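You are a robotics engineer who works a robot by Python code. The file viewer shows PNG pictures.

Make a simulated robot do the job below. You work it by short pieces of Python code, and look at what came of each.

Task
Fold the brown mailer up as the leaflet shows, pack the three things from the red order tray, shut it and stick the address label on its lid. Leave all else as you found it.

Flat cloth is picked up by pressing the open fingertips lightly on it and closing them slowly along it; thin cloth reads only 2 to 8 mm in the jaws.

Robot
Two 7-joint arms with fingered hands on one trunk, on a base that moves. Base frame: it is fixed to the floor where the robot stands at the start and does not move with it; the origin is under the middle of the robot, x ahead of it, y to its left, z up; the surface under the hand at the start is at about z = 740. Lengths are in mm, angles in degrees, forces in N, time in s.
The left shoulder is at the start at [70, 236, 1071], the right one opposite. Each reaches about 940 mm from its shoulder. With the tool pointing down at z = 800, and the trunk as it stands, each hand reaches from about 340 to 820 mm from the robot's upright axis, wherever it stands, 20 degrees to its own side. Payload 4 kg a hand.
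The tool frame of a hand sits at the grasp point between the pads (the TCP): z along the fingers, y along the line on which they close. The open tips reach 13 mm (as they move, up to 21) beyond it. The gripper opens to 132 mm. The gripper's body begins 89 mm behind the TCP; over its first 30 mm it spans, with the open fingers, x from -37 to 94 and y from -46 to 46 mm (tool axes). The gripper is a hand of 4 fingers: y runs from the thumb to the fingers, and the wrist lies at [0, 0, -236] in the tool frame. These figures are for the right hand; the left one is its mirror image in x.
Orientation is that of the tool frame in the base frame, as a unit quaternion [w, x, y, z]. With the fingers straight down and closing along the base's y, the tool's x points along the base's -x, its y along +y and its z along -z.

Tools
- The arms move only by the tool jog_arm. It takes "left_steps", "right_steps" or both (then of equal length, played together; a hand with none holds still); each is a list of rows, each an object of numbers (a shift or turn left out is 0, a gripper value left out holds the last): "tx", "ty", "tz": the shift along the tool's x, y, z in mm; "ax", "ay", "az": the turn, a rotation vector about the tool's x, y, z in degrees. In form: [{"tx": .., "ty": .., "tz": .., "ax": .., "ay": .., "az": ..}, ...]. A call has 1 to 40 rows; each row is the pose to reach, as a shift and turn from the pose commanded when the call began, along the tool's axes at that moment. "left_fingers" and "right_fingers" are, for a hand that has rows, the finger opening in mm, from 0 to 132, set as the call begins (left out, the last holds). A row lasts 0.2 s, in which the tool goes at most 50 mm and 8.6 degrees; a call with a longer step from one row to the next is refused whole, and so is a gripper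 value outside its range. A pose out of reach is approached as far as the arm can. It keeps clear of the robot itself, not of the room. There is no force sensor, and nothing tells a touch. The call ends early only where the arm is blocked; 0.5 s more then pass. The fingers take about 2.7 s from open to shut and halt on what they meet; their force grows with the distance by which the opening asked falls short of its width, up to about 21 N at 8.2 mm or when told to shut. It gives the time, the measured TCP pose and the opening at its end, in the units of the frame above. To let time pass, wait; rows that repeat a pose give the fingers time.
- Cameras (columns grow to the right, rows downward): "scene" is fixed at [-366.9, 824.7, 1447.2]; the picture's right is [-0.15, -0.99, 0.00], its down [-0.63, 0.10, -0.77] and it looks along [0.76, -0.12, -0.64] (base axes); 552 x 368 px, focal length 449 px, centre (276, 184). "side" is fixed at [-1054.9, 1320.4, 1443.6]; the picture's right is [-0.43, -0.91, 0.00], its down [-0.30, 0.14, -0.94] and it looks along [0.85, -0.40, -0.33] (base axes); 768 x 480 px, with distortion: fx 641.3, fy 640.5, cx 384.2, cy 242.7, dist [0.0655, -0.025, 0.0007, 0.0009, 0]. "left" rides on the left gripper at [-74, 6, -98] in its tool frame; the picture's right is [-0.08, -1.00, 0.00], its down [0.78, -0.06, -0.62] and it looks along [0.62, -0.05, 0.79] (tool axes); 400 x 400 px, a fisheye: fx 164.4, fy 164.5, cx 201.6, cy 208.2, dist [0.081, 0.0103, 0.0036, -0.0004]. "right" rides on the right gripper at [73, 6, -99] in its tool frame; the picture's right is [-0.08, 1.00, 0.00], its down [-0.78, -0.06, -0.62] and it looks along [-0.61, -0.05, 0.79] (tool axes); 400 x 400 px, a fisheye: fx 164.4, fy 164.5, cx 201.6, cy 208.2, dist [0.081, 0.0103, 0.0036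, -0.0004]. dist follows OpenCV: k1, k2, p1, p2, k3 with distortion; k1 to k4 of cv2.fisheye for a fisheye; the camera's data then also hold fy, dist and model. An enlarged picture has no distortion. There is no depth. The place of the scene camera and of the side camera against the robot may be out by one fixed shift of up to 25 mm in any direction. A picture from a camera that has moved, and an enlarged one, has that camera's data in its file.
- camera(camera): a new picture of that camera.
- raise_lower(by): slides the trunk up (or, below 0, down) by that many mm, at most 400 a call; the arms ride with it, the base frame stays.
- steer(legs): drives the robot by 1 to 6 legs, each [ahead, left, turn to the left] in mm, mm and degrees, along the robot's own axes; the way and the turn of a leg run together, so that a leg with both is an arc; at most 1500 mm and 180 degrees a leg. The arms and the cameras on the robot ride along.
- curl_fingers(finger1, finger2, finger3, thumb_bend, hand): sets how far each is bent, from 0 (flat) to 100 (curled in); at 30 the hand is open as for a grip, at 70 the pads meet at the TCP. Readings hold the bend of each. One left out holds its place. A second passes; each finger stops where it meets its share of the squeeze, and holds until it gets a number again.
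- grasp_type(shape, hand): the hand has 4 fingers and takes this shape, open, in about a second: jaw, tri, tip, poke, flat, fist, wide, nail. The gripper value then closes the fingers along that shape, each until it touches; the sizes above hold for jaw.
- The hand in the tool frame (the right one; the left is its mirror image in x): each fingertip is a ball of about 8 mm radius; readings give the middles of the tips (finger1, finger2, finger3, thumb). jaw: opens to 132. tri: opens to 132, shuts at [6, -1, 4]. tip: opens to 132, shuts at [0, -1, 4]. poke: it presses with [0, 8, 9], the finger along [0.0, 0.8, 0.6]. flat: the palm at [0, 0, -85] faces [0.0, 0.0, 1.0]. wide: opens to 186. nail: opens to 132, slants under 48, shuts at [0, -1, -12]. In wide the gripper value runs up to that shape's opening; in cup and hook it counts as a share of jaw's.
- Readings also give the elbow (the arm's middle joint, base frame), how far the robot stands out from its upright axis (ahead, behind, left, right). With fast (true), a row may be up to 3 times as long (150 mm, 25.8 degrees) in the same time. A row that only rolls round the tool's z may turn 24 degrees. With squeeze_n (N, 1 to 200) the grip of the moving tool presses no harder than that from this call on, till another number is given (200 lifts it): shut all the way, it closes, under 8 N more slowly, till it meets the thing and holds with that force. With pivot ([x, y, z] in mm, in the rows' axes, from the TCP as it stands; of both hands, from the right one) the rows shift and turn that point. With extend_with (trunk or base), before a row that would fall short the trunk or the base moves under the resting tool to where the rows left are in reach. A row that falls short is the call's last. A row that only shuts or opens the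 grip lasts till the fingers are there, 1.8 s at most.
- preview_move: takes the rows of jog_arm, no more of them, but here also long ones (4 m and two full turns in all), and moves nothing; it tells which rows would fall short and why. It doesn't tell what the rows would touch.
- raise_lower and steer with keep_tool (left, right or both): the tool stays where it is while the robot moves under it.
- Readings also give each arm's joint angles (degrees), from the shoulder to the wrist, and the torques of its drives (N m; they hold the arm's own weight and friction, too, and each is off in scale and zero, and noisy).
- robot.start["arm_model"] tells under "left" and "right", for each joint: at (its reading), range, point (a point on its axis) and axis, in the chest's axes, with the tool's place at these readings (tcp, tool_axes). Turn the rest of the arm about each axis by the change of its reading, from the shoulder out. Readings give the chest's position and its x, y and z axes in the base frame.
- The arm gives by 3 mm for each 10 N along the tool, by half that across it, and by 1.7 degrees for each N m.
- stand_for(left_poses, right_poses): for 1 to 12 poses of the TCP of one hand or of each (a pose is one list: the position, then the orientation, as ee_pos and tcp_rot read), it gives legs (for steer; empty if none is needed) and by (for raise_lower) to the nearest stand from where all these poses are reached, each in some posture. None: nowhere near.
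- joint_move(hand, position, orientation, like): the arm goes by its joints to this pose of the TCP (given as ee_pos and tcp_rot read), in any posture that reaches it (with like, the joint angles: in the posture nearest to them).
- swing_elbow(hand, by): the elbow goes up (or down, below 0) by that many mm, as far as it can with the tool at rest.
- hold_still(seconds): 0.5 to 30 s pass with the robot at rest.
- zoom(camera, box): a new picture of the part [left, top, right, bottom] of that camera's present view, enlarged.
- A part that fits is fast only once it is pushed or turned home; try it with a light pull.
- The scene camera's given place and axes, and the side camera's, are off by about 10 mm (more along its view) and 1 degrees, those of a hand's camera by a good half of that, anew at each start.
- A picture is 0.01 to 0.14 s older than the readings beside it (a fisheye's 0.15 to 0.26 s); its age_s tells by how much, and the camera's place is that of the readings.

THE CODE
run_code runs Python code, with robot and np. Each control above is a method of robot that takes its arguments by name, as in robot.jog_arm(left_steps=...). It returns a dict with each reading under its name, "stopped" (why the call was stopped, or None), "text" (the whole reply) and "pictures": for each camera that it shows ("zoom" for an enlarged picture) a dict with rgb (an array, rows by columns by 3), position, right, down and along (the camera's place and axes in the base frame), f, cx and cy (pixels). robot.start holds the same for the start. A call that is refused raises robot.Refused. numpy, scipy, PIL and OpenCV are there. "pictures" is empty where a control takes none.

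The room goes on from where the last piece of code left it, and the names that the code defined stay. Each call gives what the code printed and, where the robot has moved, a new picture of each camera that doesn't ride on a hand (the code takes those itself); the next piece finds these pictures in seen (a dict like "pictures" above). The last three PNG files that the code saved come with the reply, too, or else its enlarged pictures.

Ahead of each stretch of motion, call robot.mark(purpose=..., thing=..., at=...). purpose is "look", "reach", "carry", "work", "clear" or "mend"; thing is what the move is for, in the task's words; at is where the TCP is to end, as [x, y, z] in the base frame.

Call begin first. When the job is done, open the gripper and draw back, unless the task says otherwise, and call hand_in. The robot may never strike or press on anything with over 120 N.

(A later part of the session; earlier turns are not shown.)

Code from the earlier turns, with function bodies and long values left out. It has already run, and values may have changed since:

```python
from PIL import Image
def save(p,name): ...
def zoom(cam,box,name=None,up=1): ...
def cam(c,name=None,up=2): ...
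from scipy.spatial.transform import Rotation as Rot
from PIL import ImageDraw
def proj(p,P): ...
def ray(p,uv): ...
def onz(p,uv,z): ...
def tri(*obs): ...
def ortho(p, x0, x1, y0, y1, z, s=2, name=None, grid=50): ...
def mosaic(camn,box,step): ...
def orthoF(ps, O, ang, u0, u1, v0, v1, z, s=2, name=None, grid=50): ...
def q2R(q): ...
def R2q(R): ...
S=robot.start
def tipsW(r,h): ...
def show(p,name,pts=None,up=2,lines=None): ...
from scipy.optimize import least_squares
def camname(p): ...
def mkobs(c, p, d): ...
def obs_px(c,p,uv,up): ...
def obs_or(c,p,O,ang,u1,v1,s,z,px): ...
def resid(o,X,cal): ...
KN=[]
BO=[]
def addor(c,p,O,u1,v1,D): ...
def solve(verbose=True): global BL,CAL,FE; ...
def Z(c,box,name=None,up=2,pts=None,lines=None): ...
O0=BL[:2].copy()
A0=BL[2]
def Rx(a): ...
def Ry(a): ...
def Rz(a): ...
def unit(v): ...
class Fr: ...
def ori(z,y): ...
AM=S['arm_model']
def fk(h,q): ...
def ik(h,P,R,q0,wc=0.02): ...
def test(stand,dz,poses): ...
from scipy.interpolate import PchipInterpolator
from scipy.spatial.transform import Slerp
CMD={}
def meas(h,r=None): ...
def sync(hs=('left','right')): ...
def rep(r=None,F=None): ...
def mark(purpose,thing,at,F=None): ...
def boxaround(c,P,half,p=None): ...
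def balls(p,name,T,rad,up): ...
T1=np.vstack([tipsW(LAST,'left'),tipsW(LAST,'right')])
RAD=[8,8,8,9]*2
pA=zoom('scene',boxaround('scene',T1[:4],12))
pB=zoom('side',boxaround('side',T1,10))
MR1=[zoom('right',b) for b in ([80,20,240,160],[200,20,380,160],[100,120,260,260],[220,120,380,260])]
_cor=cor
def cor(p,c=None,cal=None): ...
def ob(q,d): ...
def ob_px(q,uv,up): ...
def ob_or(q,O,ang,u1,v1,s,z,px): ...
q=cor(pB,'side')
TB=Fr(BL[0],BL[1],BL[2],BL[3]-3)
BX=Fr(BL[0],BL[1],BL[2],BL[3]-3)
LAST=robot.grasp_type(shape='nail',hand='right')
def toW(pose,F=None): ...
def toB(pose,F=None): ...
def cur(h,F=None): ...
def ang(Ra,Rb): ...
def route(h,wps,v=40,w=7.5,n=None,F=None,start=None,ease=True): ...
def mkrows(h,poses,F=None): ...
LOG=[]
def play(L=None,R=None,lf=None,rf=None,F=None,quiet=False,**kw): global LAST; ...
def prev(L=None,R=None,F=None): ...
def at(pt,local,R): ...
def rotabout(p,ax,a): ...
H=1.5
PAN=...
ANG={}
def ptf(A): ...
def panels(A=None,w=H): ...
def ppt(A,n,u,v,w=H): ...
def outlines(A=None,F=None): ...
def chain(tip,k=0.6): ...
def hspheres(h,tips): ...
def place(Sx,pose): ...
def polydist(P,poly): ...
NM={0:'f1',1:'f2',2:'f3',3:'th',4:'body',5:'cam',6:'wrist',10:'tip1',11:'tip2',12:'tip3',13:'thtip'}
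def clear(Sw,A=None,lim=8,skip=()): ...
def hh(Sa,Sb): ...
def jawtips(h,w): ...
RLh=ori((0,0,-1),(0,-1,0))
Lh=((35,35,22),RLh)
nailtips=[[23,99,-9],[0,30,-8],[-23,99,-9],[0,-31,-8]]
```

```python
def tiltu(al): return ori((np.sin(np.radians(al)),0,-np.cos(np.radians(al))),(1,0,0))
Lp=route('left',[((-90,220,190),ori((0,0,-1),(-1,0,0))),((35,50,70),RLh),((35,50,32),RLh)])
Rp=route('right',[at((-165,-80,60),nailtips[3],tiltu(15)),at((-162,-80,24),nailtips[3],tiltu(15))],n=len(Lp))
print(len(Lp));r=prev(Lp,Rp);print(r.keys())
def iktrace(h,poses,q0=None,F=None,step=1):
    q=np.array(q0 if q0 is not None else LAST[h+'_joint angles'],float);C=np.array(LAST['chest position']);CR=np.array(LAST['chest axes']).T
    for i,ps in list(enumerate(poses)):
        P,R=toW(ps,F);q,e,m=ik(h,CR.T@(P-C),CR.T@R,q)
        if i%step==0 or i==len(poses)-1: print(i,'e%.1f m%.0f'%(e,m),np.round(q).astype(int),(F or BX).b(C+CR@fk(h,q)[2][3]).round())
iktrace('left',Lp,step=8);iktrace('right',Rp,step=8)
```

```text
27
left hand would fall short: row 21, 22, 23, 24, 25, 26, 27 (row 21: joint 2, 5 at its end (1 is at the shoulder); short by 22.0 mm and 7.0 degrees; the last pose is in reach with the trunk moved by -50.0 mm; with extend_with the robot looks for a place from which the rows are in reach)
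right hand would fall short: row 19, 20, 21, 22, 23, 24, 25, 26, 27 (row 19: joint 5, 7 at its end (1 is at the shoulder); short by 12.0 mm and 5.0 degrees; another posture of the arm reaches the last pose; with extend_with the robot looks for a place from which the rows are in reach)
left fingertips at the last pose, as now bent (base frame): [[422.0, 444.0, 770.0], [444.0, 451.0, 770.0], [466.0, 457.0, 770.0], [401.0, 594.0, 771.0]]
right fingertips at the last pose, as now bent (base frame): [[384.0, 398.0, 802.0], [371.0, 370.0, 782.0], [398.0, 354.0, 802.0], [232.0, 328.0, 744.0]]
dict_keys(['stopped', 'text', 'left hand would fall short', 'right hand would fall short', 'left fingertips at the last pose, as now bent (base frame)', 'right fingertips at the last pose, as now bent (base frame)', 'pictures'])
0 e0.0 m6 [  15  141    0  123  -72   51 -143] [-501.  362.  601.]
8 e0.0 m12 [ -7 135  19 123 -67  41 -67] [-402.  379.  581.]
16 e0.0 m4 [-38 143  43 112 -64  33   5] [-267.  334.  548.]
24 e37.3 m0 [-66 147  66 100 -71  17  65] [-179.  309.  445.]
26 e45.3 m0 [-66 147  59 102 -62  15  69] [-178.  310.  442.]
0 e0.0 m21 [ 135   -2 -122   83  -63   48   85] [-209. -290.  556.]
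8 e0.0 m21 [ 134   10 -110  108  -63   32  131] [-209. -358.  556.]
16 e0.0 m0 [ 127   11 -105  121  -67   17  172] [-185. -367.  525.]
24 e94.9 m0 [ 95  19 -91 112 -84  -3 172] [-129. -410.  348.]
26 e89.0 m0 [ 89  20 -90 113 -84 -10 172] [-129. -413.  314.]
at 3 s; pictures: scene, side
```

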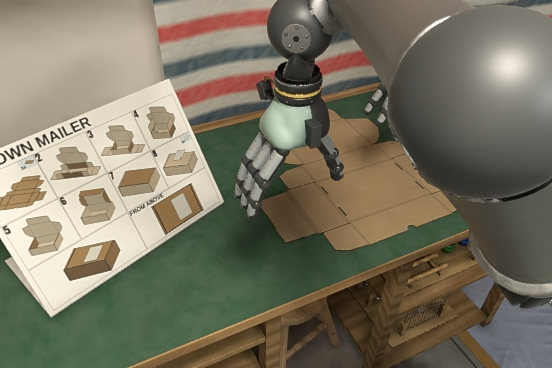

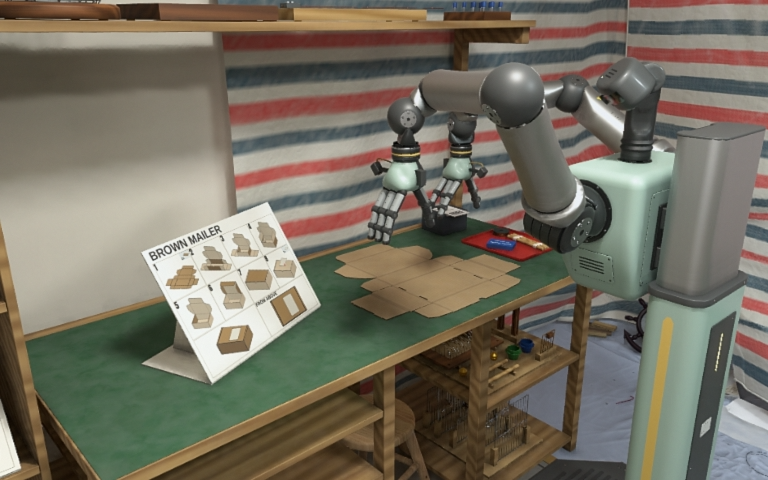

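```python
def tiltv(al,sg=1): return ori((0,sg*np.sin(np.radians(al)),-np.cos(np.radians(al))),(0,sg,0))
poses=[('Lhold','left',(35,50,15),RLh),
('LholdT','left',(10,40,15),ori((.64,0,-.77),(0,-1,0))),
('Rfront0','right',(-135,-80,10),tiltu(15)),
('Rfront90','right',(-55,-80,65),tiltu(15)),
('Rdust','right',(210,-135,10),ori((.55*.3,.83*.3,-.95),(.55,.83,0))),
('RlidUp','right',(30,-100,180),ori((.2,.8,-.6),(0,1,0))),
('Rwing','right',(0,-250,10),tiltv(15)),
('Lwing','left',(0,250,10),tiltv(15,-1)),
('RwingUp','right',(0,-170,150),tiltv(0)),
('LwingUp','left',(0,170,150),tiltv(0,-1)),
('Rspool','right',(165,-460,20),ori((0,0,-1),(0,1,0))),
('Rhigh','right',(50,-100,300),ori((0.5,0.3,-.8),(0,1,0))),
]
def testB(dz,q0=[25,20,-10,90,-20,-80,0]):
    C=TB.b(LAST['chest position'])+[0,0,dz];print('dz',dz)
    for n,h,P,R in poses:
        q,e,m=ik(h,np.array(P)-C,R,np.array(q0,float));print(f"{n:9s} e{e:5.1f} m{m:3.0f}",np.round(q).astype(int),np.round(fk(h,q)[2][3]+C))
for dz in (80,160,240): testB(dz)
```

```text
dz 80
Lhold     e 14.6 m  0 [  24   -5  -10   92    0 -115  -79] [-295.  114.  108.]
LholdT    e  0.0 m 24 [ 11  24 -30 120 -33 -82 -19] [-377.  280.  100.]
Rfront0   e  0.0 m  0 [  15   10  -55  122   12 -115   44] [-359. -353.   72.]
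Rfront90  e 16.9 m  0 [  18   -1  -39  114    0 -115   38] [-336. -292.   80.]
Rdust     e  0.0 m 18 [ 60  -5  -3  31 -53 -74   2] [-150. -290.  259.]
RlidUp    e  0.0 m 28 [ 63  44 -59 106 -56   4  45] [-219. -547.  295.]
Rwing     e 26.6 m  0 [  17  -12    8  102    0 -115  -94] [-337. -248.   87.]
Lwing     e 38.8 m  0 [  23   -5   28   95    0 -115 -114] [-304.  137.  101.]
RwingUp   e113.3 m  0 [  24   -7  -17  105    0 -115  -72] [-300. -270.  101.]
LwingUp   e116.2 m  0 [  19    0    3  112    0 -115  -93] [-324.  154.   92.]
Rspool    e  0.0 m 15 [  57   13   17   39  -51 -100  -59] [-167. -406.  242.]
Rhigh     e 30.8 m  0 [  36  -18  -15  116    0 -115  -75] [-250. -206.  155.]
dz 160
Lhold     e  0.0 m  8 [  22   -2  -16   84   18 -107  -91] [-306.  130.  181.]
LholdT    e  0.0 m 33 [ 17  35 -53 111  -2 -70 -27] [-358.  327.  212.]
Rfront0   e  0.0 m 13 [  10   13  -56  114   12 -102   45] [-387. -369.  146.]
Rfront90  e  0.0 m  8 [  18    5  -48  108   17 -107   31] [-337. -326.  159.]
Rdust     e  0.0 m 16 [ 56  -7  -2  26 -27 -68 -23] [-163. -277.  315.]
RlidUp    e  0.0 m 32 [ 54  43 -60 102 -52   2  35] [-235. -540.  334.]
Rwing     e  0.0 m  5 [  15   -6   -1   93   25 -110 -112] [-344. -282.  159.]
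Lwing     e  0.0 m  3 [  21   -4   28   87    3 -112 -118] [-312.  143.  177.]
RwingUp   e 62.9 m  0 [  21   -6  -17  101    0 -115  -72] [-313. -274.  173.]
LwingUp   e 65.2 m  0 [  17    0    3  107    0 -115  -93] [-334.  153.  167.]
Rspool    e  0.0 m 28 [ 55  15   5  30 -39 -85 -67] [-173. -415.  315.]
Rhigh     e  0.0 m  1 [  34   -3  -30  116   34 -114  -91] [-247. -288.  213.]
dz 240
Lhold     e  0.0 m 18 [ 22  -5  -3  71 -34 -94 -51] [-307.  122.  261.]
LholdT    e  0.0 m 45 [ 13  30 -57  99  13 -59 -40] [-375.  301.  271.]
Rfront0   e  0.0 m 26 [  7  13 -55 103   8 -89  48] [-407. -370.  222.]
Rfront90  e  0.0 m 20 [ 13   5 -48  99  17 -95  30] [-366. -327.  228.]
Rdust     e 15.7 m  8 [ 57 -11   9  10   0 -55 -53] [-161. -262.  404.]
RlidUp    e  0.0 m 40 [ 49  41 -64  95 -44   3  26] [-246. -530.  387.]
Rwing     e  0.0 m 12 [  13  -11   10   84    5  -97 -103] [-356. -256.  239.]
Lwing     e  0.0 m 15 [  24   -4   42   73  -38 -100  -89] [-304.  146.  261.]
RwingUp   e  9.9 m  0 [  20   -6  -18   95    0 -115  -72] [-320. -276.  249.]
LwingUp   e 11.9 m  0 [  16    0    3  100    0 -115  -93] [-338.  153.  246.]
Rspool    e  4.1 m  8 [  59   11    5   10    0  -69 -102] [-158. -391.  412.]
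Rhigh     e  0.0 m 12 [  24   -3  -30  114   38 -103  -98] [-300. -285.  258.]
at 3 s; pictures: none, as the robot has not moved
```

```python
def swivel(h,pose,dz=0,F=None,j3s=range(-140,41,20),pr=True):
    C=np.array(LAST['chest position'])+[0,0,dz];CR=np.array(LAST['chest axes']).T;P,R=toW(pose,F);P=CR.T@(P-C);R=CR.T@R
    rg=np.array(AM[h]['range']);out=[]
    for j3 in j3s:
        best=None
        for q7 in (-90,0,90):
            def f(x):
                p,r,_=fk(h,np.insert(x,2,j3));return np.r_[p-P,Rot.from_matrix(r@R.T).as_rotvec()*300]
            k=[0,1,3,4,5,6];s=least_squares(f,[30-j3*.5,20,90,-30,-50,q7],bounds=(rg[k,0],rg[k,1]),max_nfev=40)
            if best is None or s.cost<best.cost: best=s
            if s.cost<.1: break
        q=np.insert(best.x,2,j3)
        if best.cost<1:
            m=np.min(np.minimum(q-rg[:,0],rg[:,1]-q));out.append((m,q))
            if pr: print(h,'m%3.0f'%m,np.round(q).astype(int),(F or BX).b(C+CR@fk(h,q)[2][3]).round())
    return out
oL=swivel('left',((35,50,80),RLh),130);oR=swivel('right',at((-165,-80,75),nailtips[3],tiltu(15)),130)
def jpath(h,q1,dz=0):
    q0=np.array(LAST[h+'_joint angles']);C=np.array(LAST['chest position'])+[0,0,dz];CR=np.array(LAST['chest axes']).T
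    for t in np.linspace(0,1,7):
        p,r,pts=fk(h,q0+(q1-q0)*t);print(BX.b(C+CR@p).round(),'wrist',BX.b(C+CR@pts[5]).round(),'elb',BX.b(C+CR@pts[3]).round())
jpath('left',max(oL,key=lambda x:x[0])[1],130);jpath('right',max(oR,key=lambda x:x[0])[1],130)
```

```text
left m  7 [ 112   14 -140   90  -45   21   76] [-138.  209.  565.]
left m 20 [ 101   22 -120   87  -64   12   65] [-135.  249.  508.]
left m  5 [  89   25 -100   83  -79    1   58] [-137.  266.  449.]
right m  4 [ 129  -19 -140  122  -30   -5 -143] [-200. -194.  636.]
right m 18 [ 106    0 -120  119  -64  -13 -154] [-128. -299.  533.]
[-206.  321.  419.] wrist [-206.  317.  656.] elb [-504.  369.  725.]
[-177.  353.  355.] wrist [-209.  425.  578.] elb [-518.  451.  620.]
[-129.  321.  267.] wrist [-166.  447.  463.] elb [-474.  491.  512.]
[-77. 228. 188.] wrist [-90. 382. 367.] elb [-383.  484.  434.]
[-45. 119. 131.] wrist [-23. 262. 317.] elb [-275.  435.  410.]
[-22.  50.  88.] wrist [ 15. 139. 304.] elb [-184.  352.  441.]
[35. 50. 80.] wrist [ 35.  50. 316.] elb [-135.  249.  508.]
[ -7. -73. 337.] wrist [ -7. -77. 573.] elb [-172. -319.  640.]
[ -9. -80. 284.] wrist [-24. -65. 519.] elb [-162. -316.  624.]
[-17. -84. 234.] wrist [-47. -58. 467.] elb [-153. -312.  606.]
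[-33. -85. 187.] wrist [-77. -56. 418.] elb [-145. -309.  589.]
[-58. -84. 144.] wrist [-112.  -59.  373.] elb [-138. -306.  571.]
[-92. -82. 107.] wrist [-151.  -67.  335.] elb [-133. -302.  552.]
[-133.  -80.   75.] wrist [-194.  -80.  304.] elb [-128. -299.  533.]
at 3 s; pictures: none, as the robot has not moved
```

```python
DZ=160
oL=swivel('left',((35,50,75),RLh),DZ,j3s=range(-130,-90,10))
for pt,al in (((-168,-80,70),22),((-158,-80,10),10),((-158,-80,10),20),((-85,-80,62),20),((-50,-80,58),25)):
    print(pt,al);o=swivel('right',at(pt,nailtips[3],tiltu(al)),DZ,j3s=(-75,-60,-45,-30))
    if pt[2]==70:oR=o
qL=max(oL,key=lambda x:x[0])[1];qR=max(oR,key=lambda x:x[0])[1]
jpath('left',qL,DZ);jpath('right',qR,DZ)
```

```text
left m 17 [ 102   18 -130   86  -54   14   69] [-130.  228.  541.]
left m 22 [  96   21 -120   84  -62    9   64] [-131.  245.  513.]
left m 14 [  91   23 -110   82  -70    4   60] [-134.  256.  484.]
left m  7 [  85   25 -100   81  -77   -2   56] [-138.  262.  456.]
(-168, -80, 70) 22
right m  7 [  27   19  -75  122   31 -108   46] [-306. -404.  183.]
right m  8 [  16   15  -60  123    5 -107   56] [-360. -384.  156.]
right m  7 [   6    7  -45  123  -24 -108   68] [-411. -340.  139.]
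right m  3 [  -2   -7  -30  121  -57 -112   80] [-454. -264.  140.]
(-158, -80, 10) 10
right m  4 [  26   12  -75  105   66 -111   10] [-305. -364.  176.]
right m  9 [  15   10  -60  109   36 -106   25] [-361. -356.  152.]
right m 11 [   6    5  -45  110    2 -104   43] [-407. -329.  139.]
right m  9 [   1   -4  -30  109  -35 -106   63] [-435. -278.  139.]
(-158, -80, 10) 20
right m 15 [  23   17  -75  113   42 -100   34] [-329. -395.  170.]
right m 17 [ 13  16 -60 115   9 -98  52] [-374. -387.  152.]
right m 16 [  6   9 -45 114 -27 -99  72] [-409. -354.  140.]
right m 12 [   1   -3  -30  111  -66 -103   93] [-433. -288.  138.]
(-85, -80, 62) 20
right m  6 [  35   12  -75  105   65 -109   10] [-261. -364.  204.]
right m 10 [  24   11  -60  109   35 -105   26] [-312. -357.  172.]
right m 12 [  15    5  -45  110    0 -103   45] [-354. -331.  153.]
right m 10 [  10   -4  -30  108  -38 -105   66] [-381. -280.  148.]
(-50, -80, 58) 25
right m 11 [  36   10  -75  100   73 -104    2] [-256. -353.  206.]
right m 16 [ 25  10 -60 105  36 -99  24] [-305. -356.  175.]
right m 18 [ 18   7 -45 107  -6 -97  50] [-338. -339.  159.]
right m 15 [  15   -2  -30  104  -50 -100   78] [-351. -292.  155.]
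[-206.  321.  449.] wrist [-206.  317.  686.] elb [-504.  369.  755.]
[-175.  356.  383.] wrist [-207.  427.  606.] elb [-516.  452.  651.]
[-126.  326.  288.] wrist [-163.  451.  486.] elb [-472.  491.  541.]
[-76. 235. 201.] wrist [-90. 387. 382.] elb [-383.  484.  460.]
[-45. 125. 135.] wrist [-24. 266. 323.] elb [-276.  433.  430.]
[-23.  54.  87.] wrist [ 14. 141. 304.] elb [-184.  349.  453.]
[35. 50. 75.] wrist [ 35.  50. 311.] elb [-131.  245.  513.]
[ -7. -73. 367.] wrist [ -7. -77. 603.] elb [-172. -319.  670.]
[ -0.  21. 261.] wrist [-25. -41. 487.] elb [-130. -329.  574.]
[-21. 119. 217.] wrist [-70. -15. 406.] elb [-118. -339.  469.]
[-29. 164. 220.] wrist [-122.   -4.  357.] elb [-139. -349.  365.]
[-19. 131. 211.] wrist [-165.  -11.  331.] elb [-190. -360.  273.]
[-38.  34. 154.] wrist [-197.  -37.  313.] elb [-266. -372.  201.]
[-136.  -80.   74.] wrist [-225.  -80.  293.] elb [-360. -384.  156.]
at 3 s; pictures: none, as the robot has not moved
```

```python
def jmove(h,pose,like,F=None):
    global LAST
    P,R=toW(pose,F);LAST=robot.joint_move(hand=h,position=[float(x) for x in P],orientation=R2q(R),like=[float(x) for x in like]);CMD[h]=(P,R)
    if LAST['stopped']: print(LAST['text'][:500]);raise RuntimeError
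pR=at((-168,-80,70),nailtips[3],tiltu(22))
mark('reach','brown mailer, front wall',pR[0])
LAST=robot.raise_lower(by=160);sync()
jmove('right',pR,qR)
mark('reach','brown mailer, base',(35,50,30))
jmove('left',((35,50,75),RLh),qL);rep()
Lp=route('left',[((35,50,34),RLh)],n=8);Rp=route('right',[at((-166,-80,30),nailtips[3],tiltu(15))],n=8)
play(Lp,Rp,lf=90,rf=44)
print(LAST['right_fingertips'],LAST['left_fingertips'],LAST['right_bend'],LAST['chest position'])
cam('right','z0.png');cam('left','z1.png');
```

```text
left tcp [35.6 50.8 76.9] err [0.6 0.8 1.9] [-0.1  0.2  0. ] w 132.1 q [  94   21 -116   84  -66    6   64] elb [-128.  255.  500.]
   tips [[12.1, -22.7, 72.0], [35.6, -22.9, 72.1], [58.6, -23.3, 71.5], [36.1, 127.1, 72.7]]
right tcp [-136.8  -79.8   73.5] err [-0.5  0.2 -0.7] [ 0.2 -0.2 -0.2] w 131.9 q [  14   17  -59  125    5 -106   56] elb [-370. -387.  164.]
   tips [[-45.6, -57.2, 124.0], [-66.4, -80.6, 96.9], [-46.1, -103.4, 123.6], [-205.6, -80.7, 41.1]]
left tcp [35.9 48.8 35.4] err [ 0.9 -1.2  1.4] [-0.1  0.2  0. ] w 88.9 q [  91   19 -119   80  -62    5   63] elb [-126.  246.  477.]
   tips [[13.0, -3.3, 29.8], [36.0, -3.1, 29.5], [58.1, -3.1, 29.2], [36.7, 103.1, 31.4]]
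right tcp [-134.7  -81.    31.2] err [-0.7 -1.   0.9] [-0.1 -0.1 -0.1] w 49.2 q [   8   12  -52  117    7 -104   46] elb [-398. -359.  152.]
   tips [[-38.0, -58.1, 70.0], [-110.1, -81.1, 49.8], [-38.4, -104.3, 69.8], [-168.9, -80.6, 32.3]]
[[23.1, 103.4, -12.3], [0.0, 28.5, -11.5], [-23.1, 103.0, -12.1], [0.4, -32.8, -10.0]] [[-22.9, 52.1, 5.8], [0.1, 51.9, 6.0], [22.2, 51.9, 6.2], [0.9, -54.3, 3.9]] [0.0, 61.0, 0.0, 42.0] [-83.7, 240.1, 1233.2]
at 19 s; pictures: scene, side, z0.png, z1.png
```

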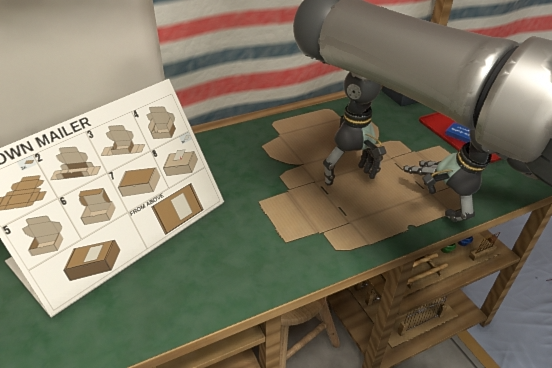

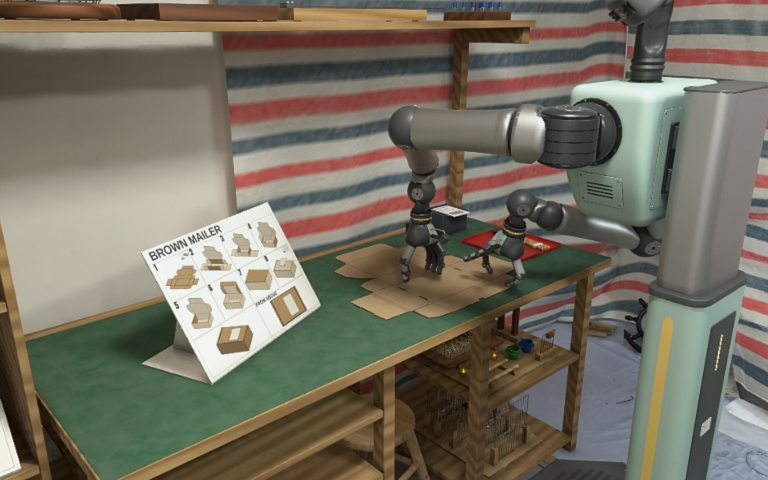

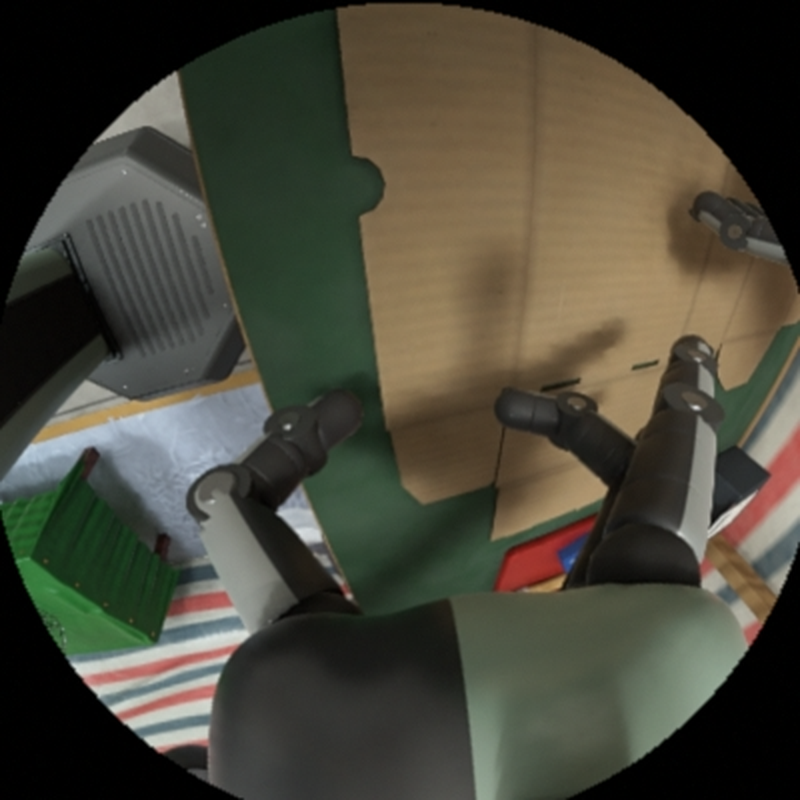

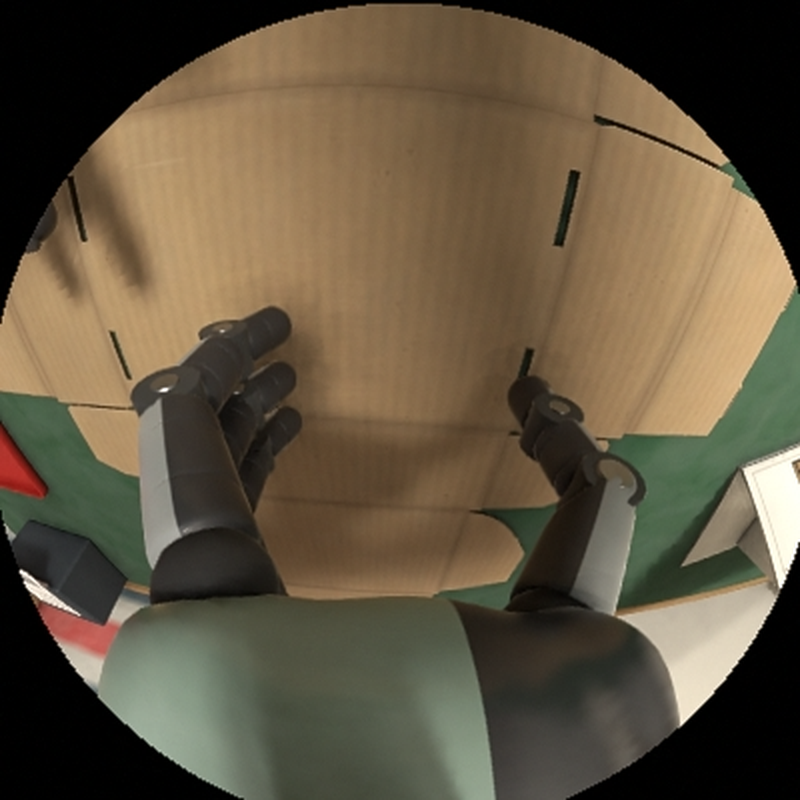

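```python
TR=tipsW(LAST,'right')
p=Z('right',[120,175,200,240],'z0.png',2,TR)
a=Z('side',boxaround('side',TR[[1,3]],12),'z1.png',1.5,TR)
b=Z('scene',boxaround('scene',TR[[1,3]],14),'z2.png',2,TR)
```

```text
at 19 s; pictures: z0.png, z1.png, z2.png
```

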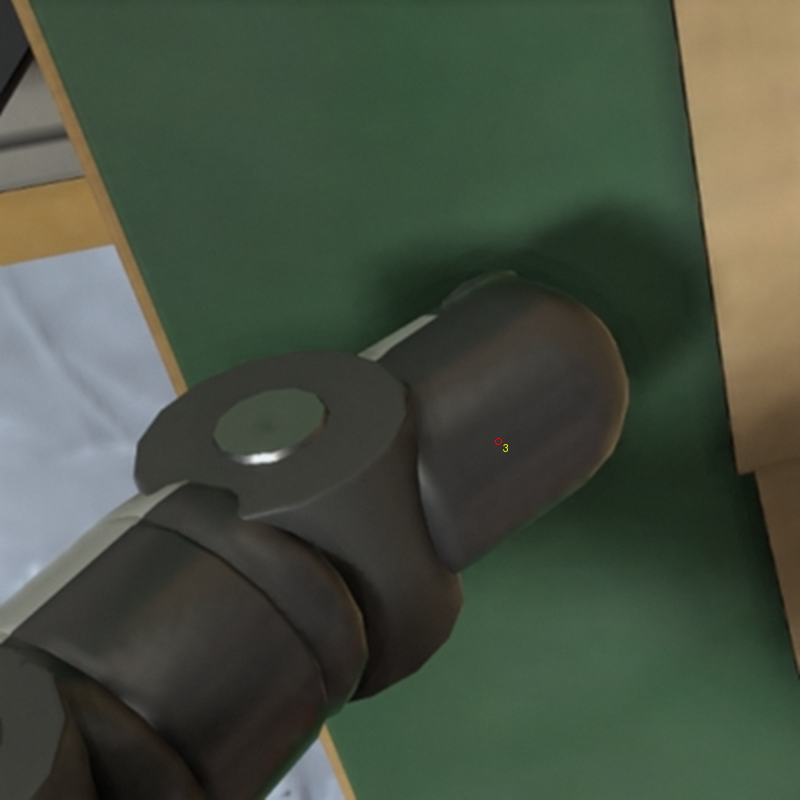

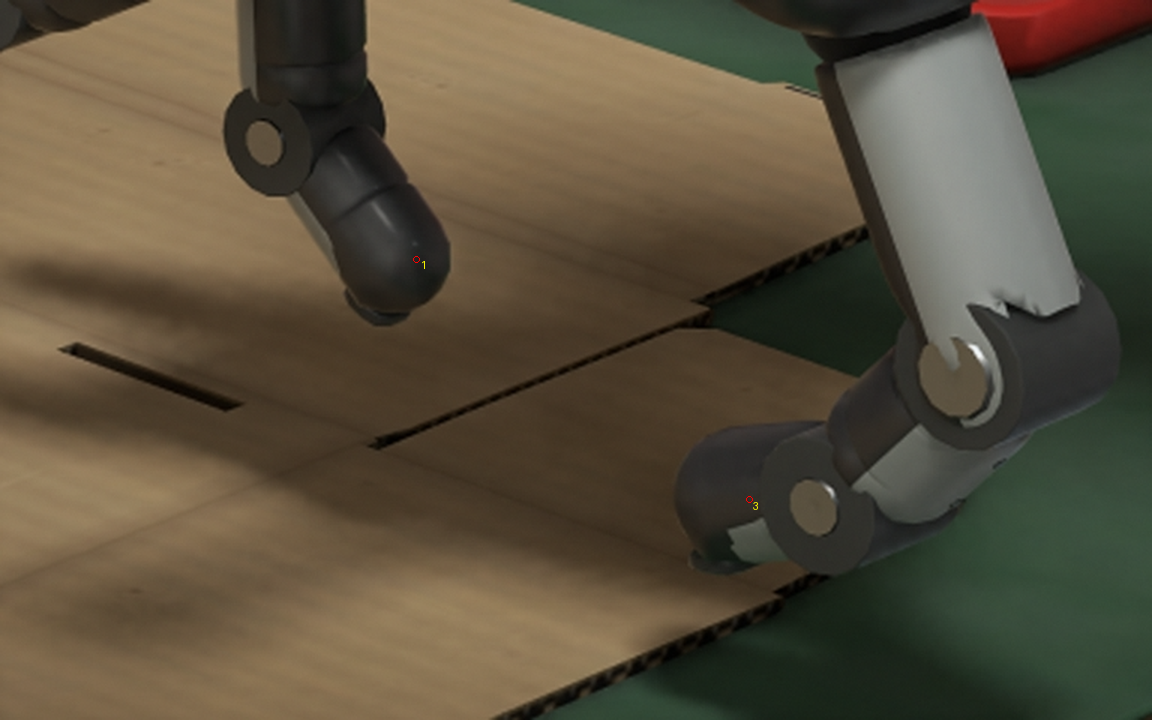

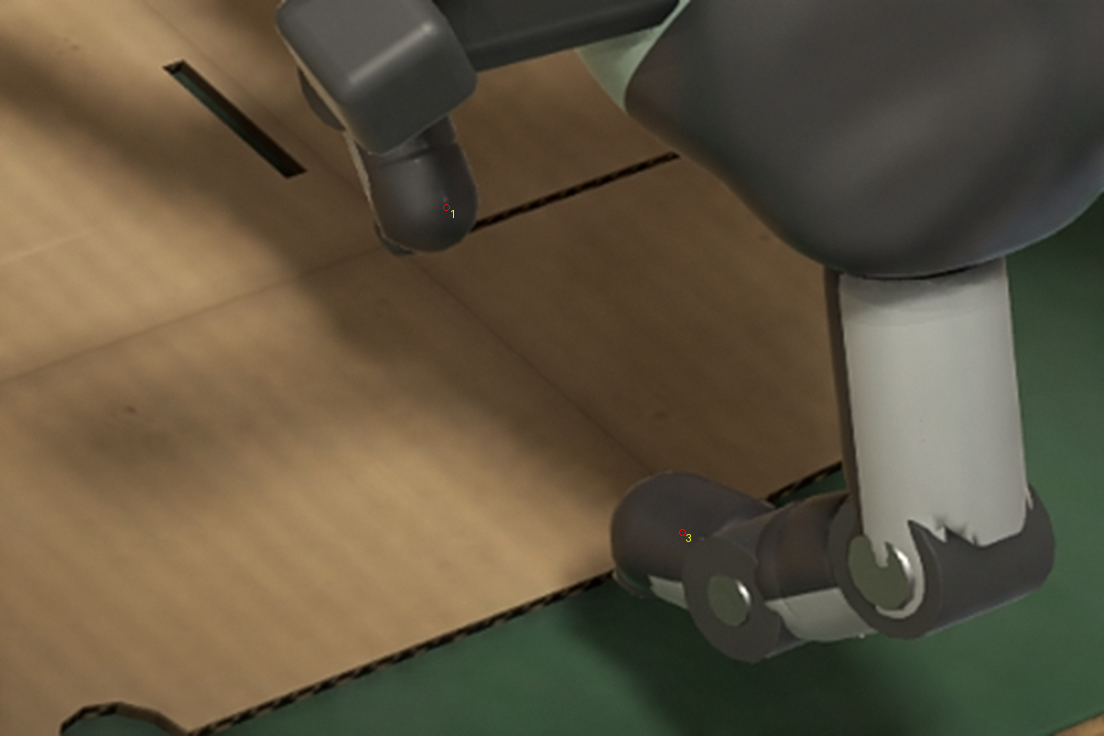

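```python
def T2(a,ua,ka,b,ub,kb):
    return tri((a,(ua[0]/ka-.5,ua[1]/ka-.5)),(b,(ub[0]/kb-.5,ub[1]/kb-.5)))
P,R=meas('right')
for n,u1,u2 in (('tDIP',(813,507),(728,601)),('tPIP',(953,377),(880,573)),('nail',(692,560),(617,578)),('ball',(733,492),(670,532)),('fball',(398,260),(428,203)),('fnail',(398,321),(402,252))):
    X,e=T2(a,u1,1.5,b,u2,2);print(n,BX.b(X).round(1),(R.T@(X-P)).round(1),np.round(e,1))
Z('side',boxaround('side',TR[[3]]+[0,0,-3],7),'z1.png',1.5);
```

```text
tDIP [-188.9  -67.8   41.1] [ 13.1 -49.8 -23.7] [0.2 0.2]
tPIP [-210.9  -66.3   66.9] [ 14.5 -64.3 -54.3] [0.2 0.2]
nail [-167.7  -70.8   25.9] [ 10.2 -33.3  -3.5] [0.3 0.3]
ball [-169.7  -76.2   34.9] [  4.7 -32.9 -12.7] [0.3 0.3]
fball [-107.8  -79.8   49.3] [  1.3  30.7 -10.4] [0.1 0.1]
fnail [-110.   -76.2   42. ] [ 4.9 26.6 -4. ] [1. 1.]
at 19 s; pictures: z1.png
```

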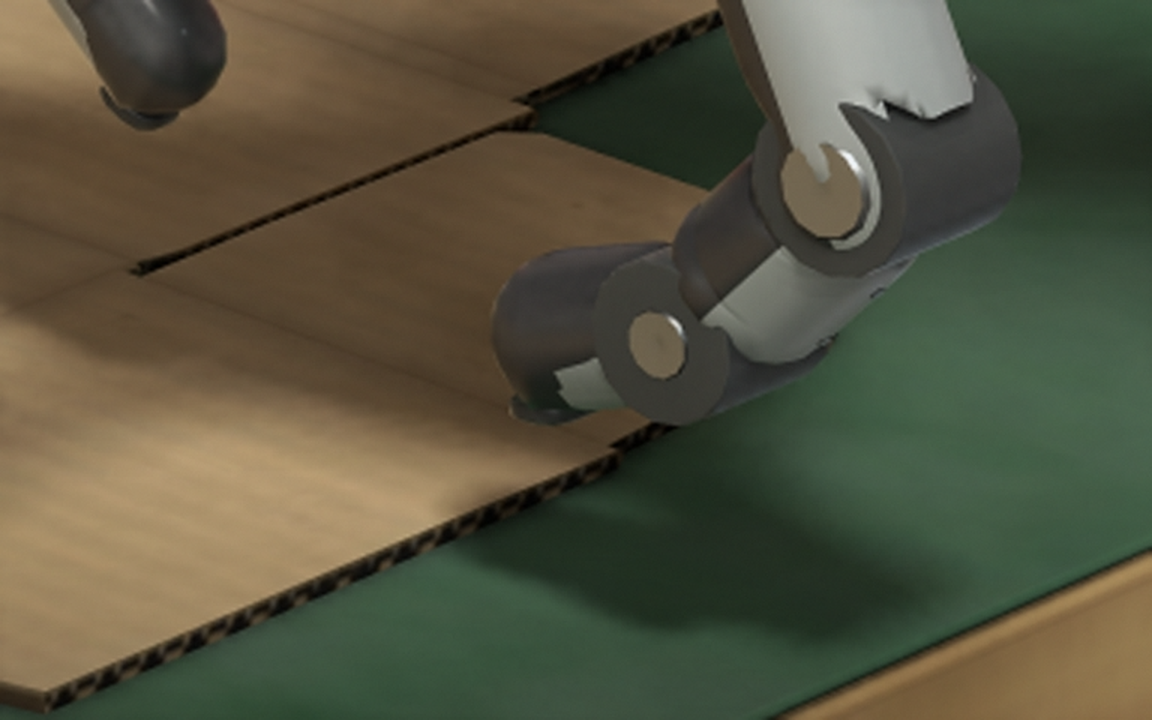

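```python
def sh(h,d,F=None):
    P,R=cur(h,F);return (P+np.asarray(d,float),R)
print(LAST['left_joint torques'],LAST['right_joint torques'])
mark('reach','brown mailer, front wall edge',sh('right',(7,0,-23))[0])
play(route('left',[sh('left',(0,0,-24))],n=5),route('right',[sh('right',(7,1,-14)),sh('right',(7,1,-23))],n=5))
print(LAST['right_fingertips'],LAST['left_fingertips']);print(LAST['left_joint torques'],LAST['right_joint torques'])
TR=tipsW(LAST,'right');Z('side',boxaround('side',TR[[3]]+[0,0,-3],9),'z1.png',1.5,TR);Z('right',[140,165,220,240],'z0.png',2,TR,outlines());
```

```text
[31.02, 0.32, 5.17, -1.02, -0.06, 0.01, 0.03] [8.4, -2.98, 1.15, 8.49, 0.45, 0.43, -0.01]
left tcp [35.  50.3 13.9] err [-0.   0.3  3.9] [-0.7  0.1  0. ] w 88.9 q [  88   18 -119   78  -60    5   61] elb [-127.  245.  464.]
   tips [[12.2, -2.9, 9.5], [34.9, -2.2, 9.9], [57.8, -2.2, 9.0], [35.8, 104.6, 9.4]]
right tcp [-127.4  -80.7    7.7] err [-0.5 -1.7  0.4] [-0.1 -0.1 -0.1] w 42.0 q [   8   12  -52  114    8 -100   46] elb [-399. -361.  150.]
   tips [[-34.6, -58.0, 43.0], [-101.2, -80.3, 26.1], [-34.8, -103.7, 42.1], [-161.9, -80.1, 10.7]]
[[22.9, 98.8, -9.9], [0.4, 30.1, -10.9], [-22.8, 98.4, -9.0], [0.5, -32.5, -11.9]] [[-22.8, 53.2, 5.1], [-0.1, 52.5, 4.6], [22.8, 52.5, 5.5], [0.9, -54.3, 3.9]]
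[26.14, -0.05, 4.05, -1.23, 0.33, -0.26, 0.02] [7.78, -3.68, 1.46, 7.89, 0.38, 0.41, 0.08]
at 20 s; pictures: scene, side, z1.png, z0.png
```

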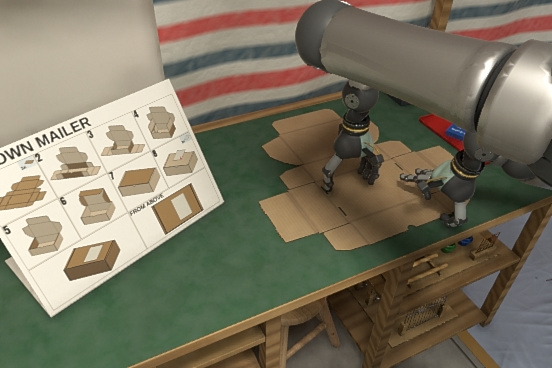

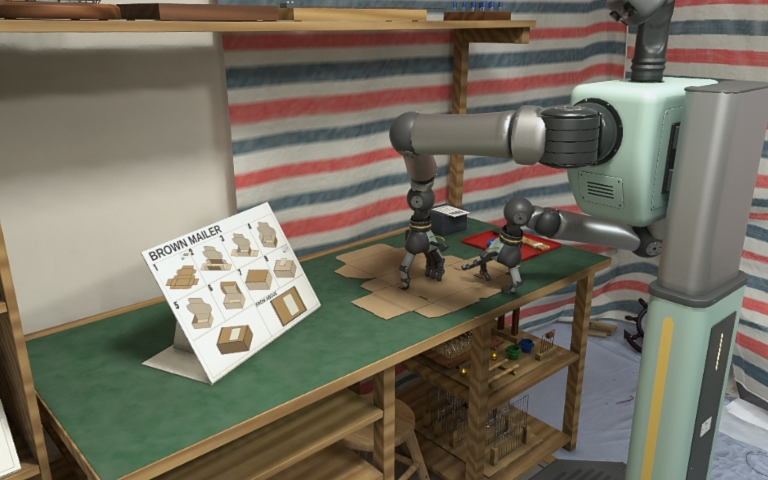

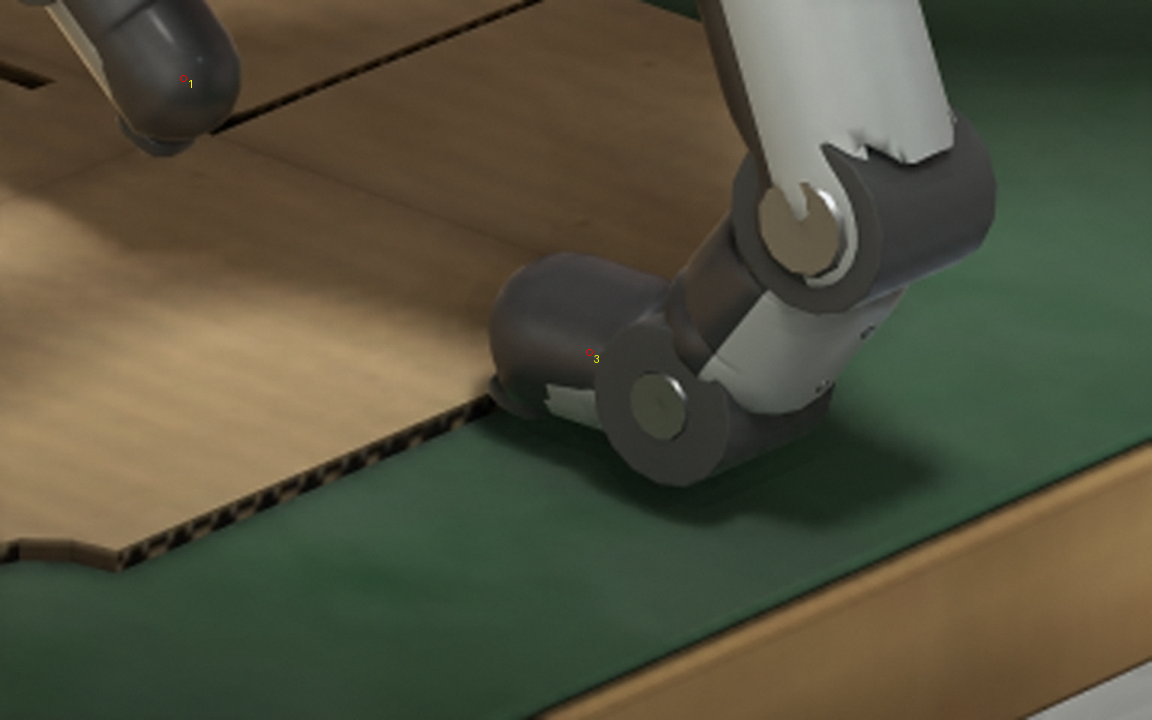

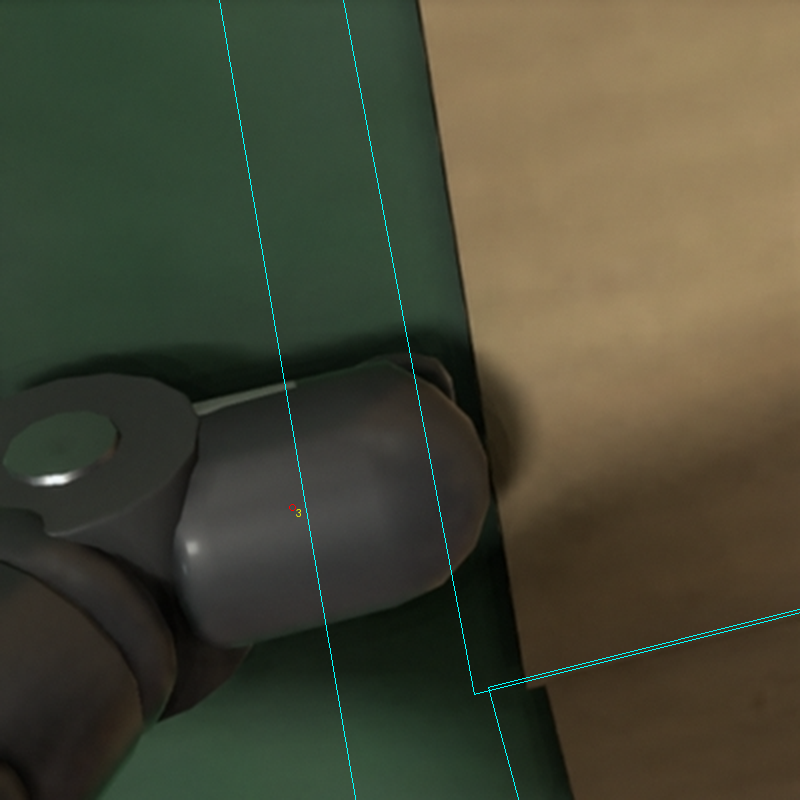

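```python
a=Z('side',boxaround('side',TR[[3]]+[0,0,-3],9));b=Z('scene',boxaround('scene',TR[[3]],14),'z2.png',2,TR,outlines())
r=robot.hold_still(seconds=0.5) if False else None
c=Z('right',[130,165,270,260],'z0.png',2,TR)
```

```text
at 20 s; pictures: z2.png, z0.png
```

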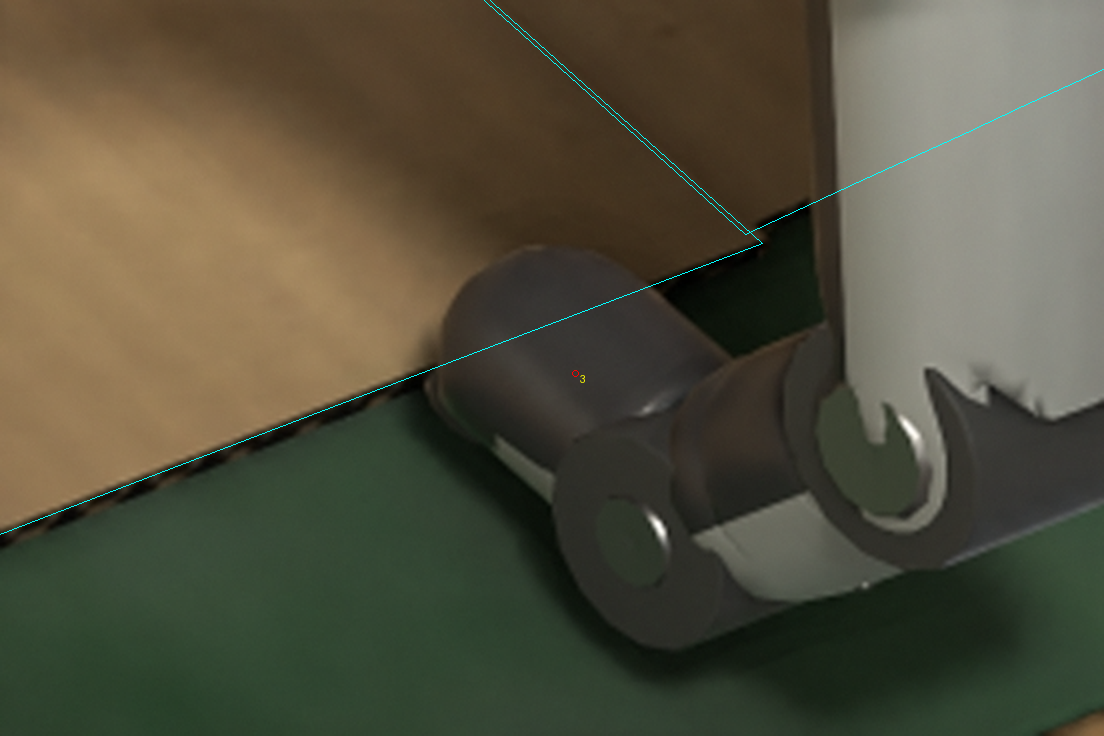

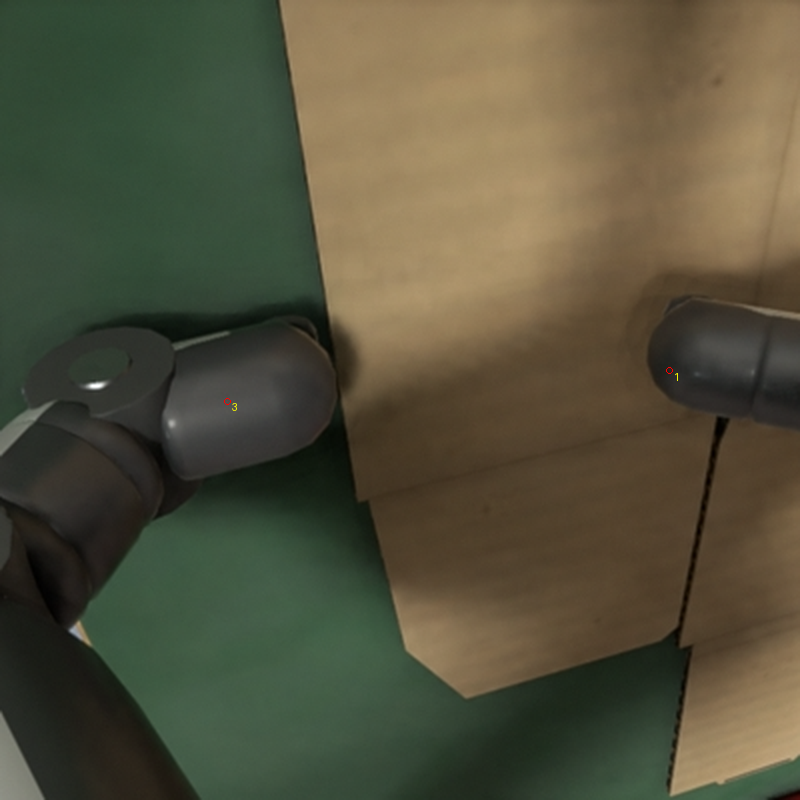

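```python
P,R=meas('right')
for n,u1,u2 in (('tDIP',(659,406),(632,543)),('tPIP',(799,232),(872,450)),('nail',(492,386),(428,383)),('ball',(566,328),(543,344))):
    X,e=T2(a,u1,1.5,b,u2,2);print(n,BX.b(X).round(1),(R.T@(X-P)).round(1),np.round(e,1))
print(LAST['right_bend'])
```

```text
tDIP [-182.   -66.8   14.5] [ 13.8 -50.9 -20.8] [0.1 0.1]
tPIP [-199.6  -66.8   41.3] [ 13.7 -60.9 -51.2] [0.3 0.3]
nail [-154.8  -71.6    6.8] [  9.1 -26.7  -6.2] [0.1 0.1]
ball [-160.6  -76.8   14.3] [  3.8 -30.3 -15. ] [0.2 0.2]
[4.0, 61.0, 4.0, 42.0]
at 20 s; pictures: none, as the robot has not moved
```

```python
TH=np.array([0,-30.5,-14.])
P,R=cur('right');print(P+R@TH)
mark('work','brown mailer, front wall',at((-151,-80,8.5),TH,tiltu(8))[0])
Rp=route('right',[at((-160,-80,8.5),TH,tiltu(8))],n=3)
Rp+=route('right',[at((-151,-80,8.5),TH,tiltu(8))],n=4,start=Rp[-1])
play(route('left',[sh('left',(0,0,-3))],n=3),Rp)
print(LAST['right_fingertips']);print(LAST['left_joint torques'],LAST['right_joint torques'])
TR=tipsW(LAST,'right');a=Z('side',boxaround('side',TR[[3]]+[0,0,-3],12),'z1.png',1.5,TR,outlines());Z('right',[130,165,230,250],'z0.png',2);
```

```text
[-160.07  -79.     12.92]
left tcp [36.4 48.4 13.2] err [ 1.4 -1.6  6.2] [-1.  0.  0.] w 90.2 q [  88   18 -119   77  -60    5   61] elb [-125.  245.  464.]
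   tips [[13.6, -4.9, 9.1], [36.3, -4.1, 9.6], [59.2, -4.2, 8.7], [37.0, 103.0, 7.7]]
right tcp [-121.   -80.8   -0.4] err [-2.1 -0.8  0.7] [0.1 0.2 0.1] w 46.3 q [   5    5  -43  108    7 -103   36] elb [-413. -318.  148.]
   tips [[-25.5, -57.6, 21.1], [-92.7, -80.3, 14.5], [-24.7, -103.4, 21.9], [-156.1, -80.5, 7.3]]
[[23.0, 97.6, -8.3], [0.4, 30.1, -10.9], [-22.8, 98.4, -9.0], [0.3, -33.7, -12.4]]
[23.21, -1.52, 3.13, -1.12, 0.24, -0.21, 0.07] [10.2, -5.32, 0.31, 8.99, 0.22, 1.15, 0.04]
at 22 s; pictures: scene, side, z1.png, z0.png
```

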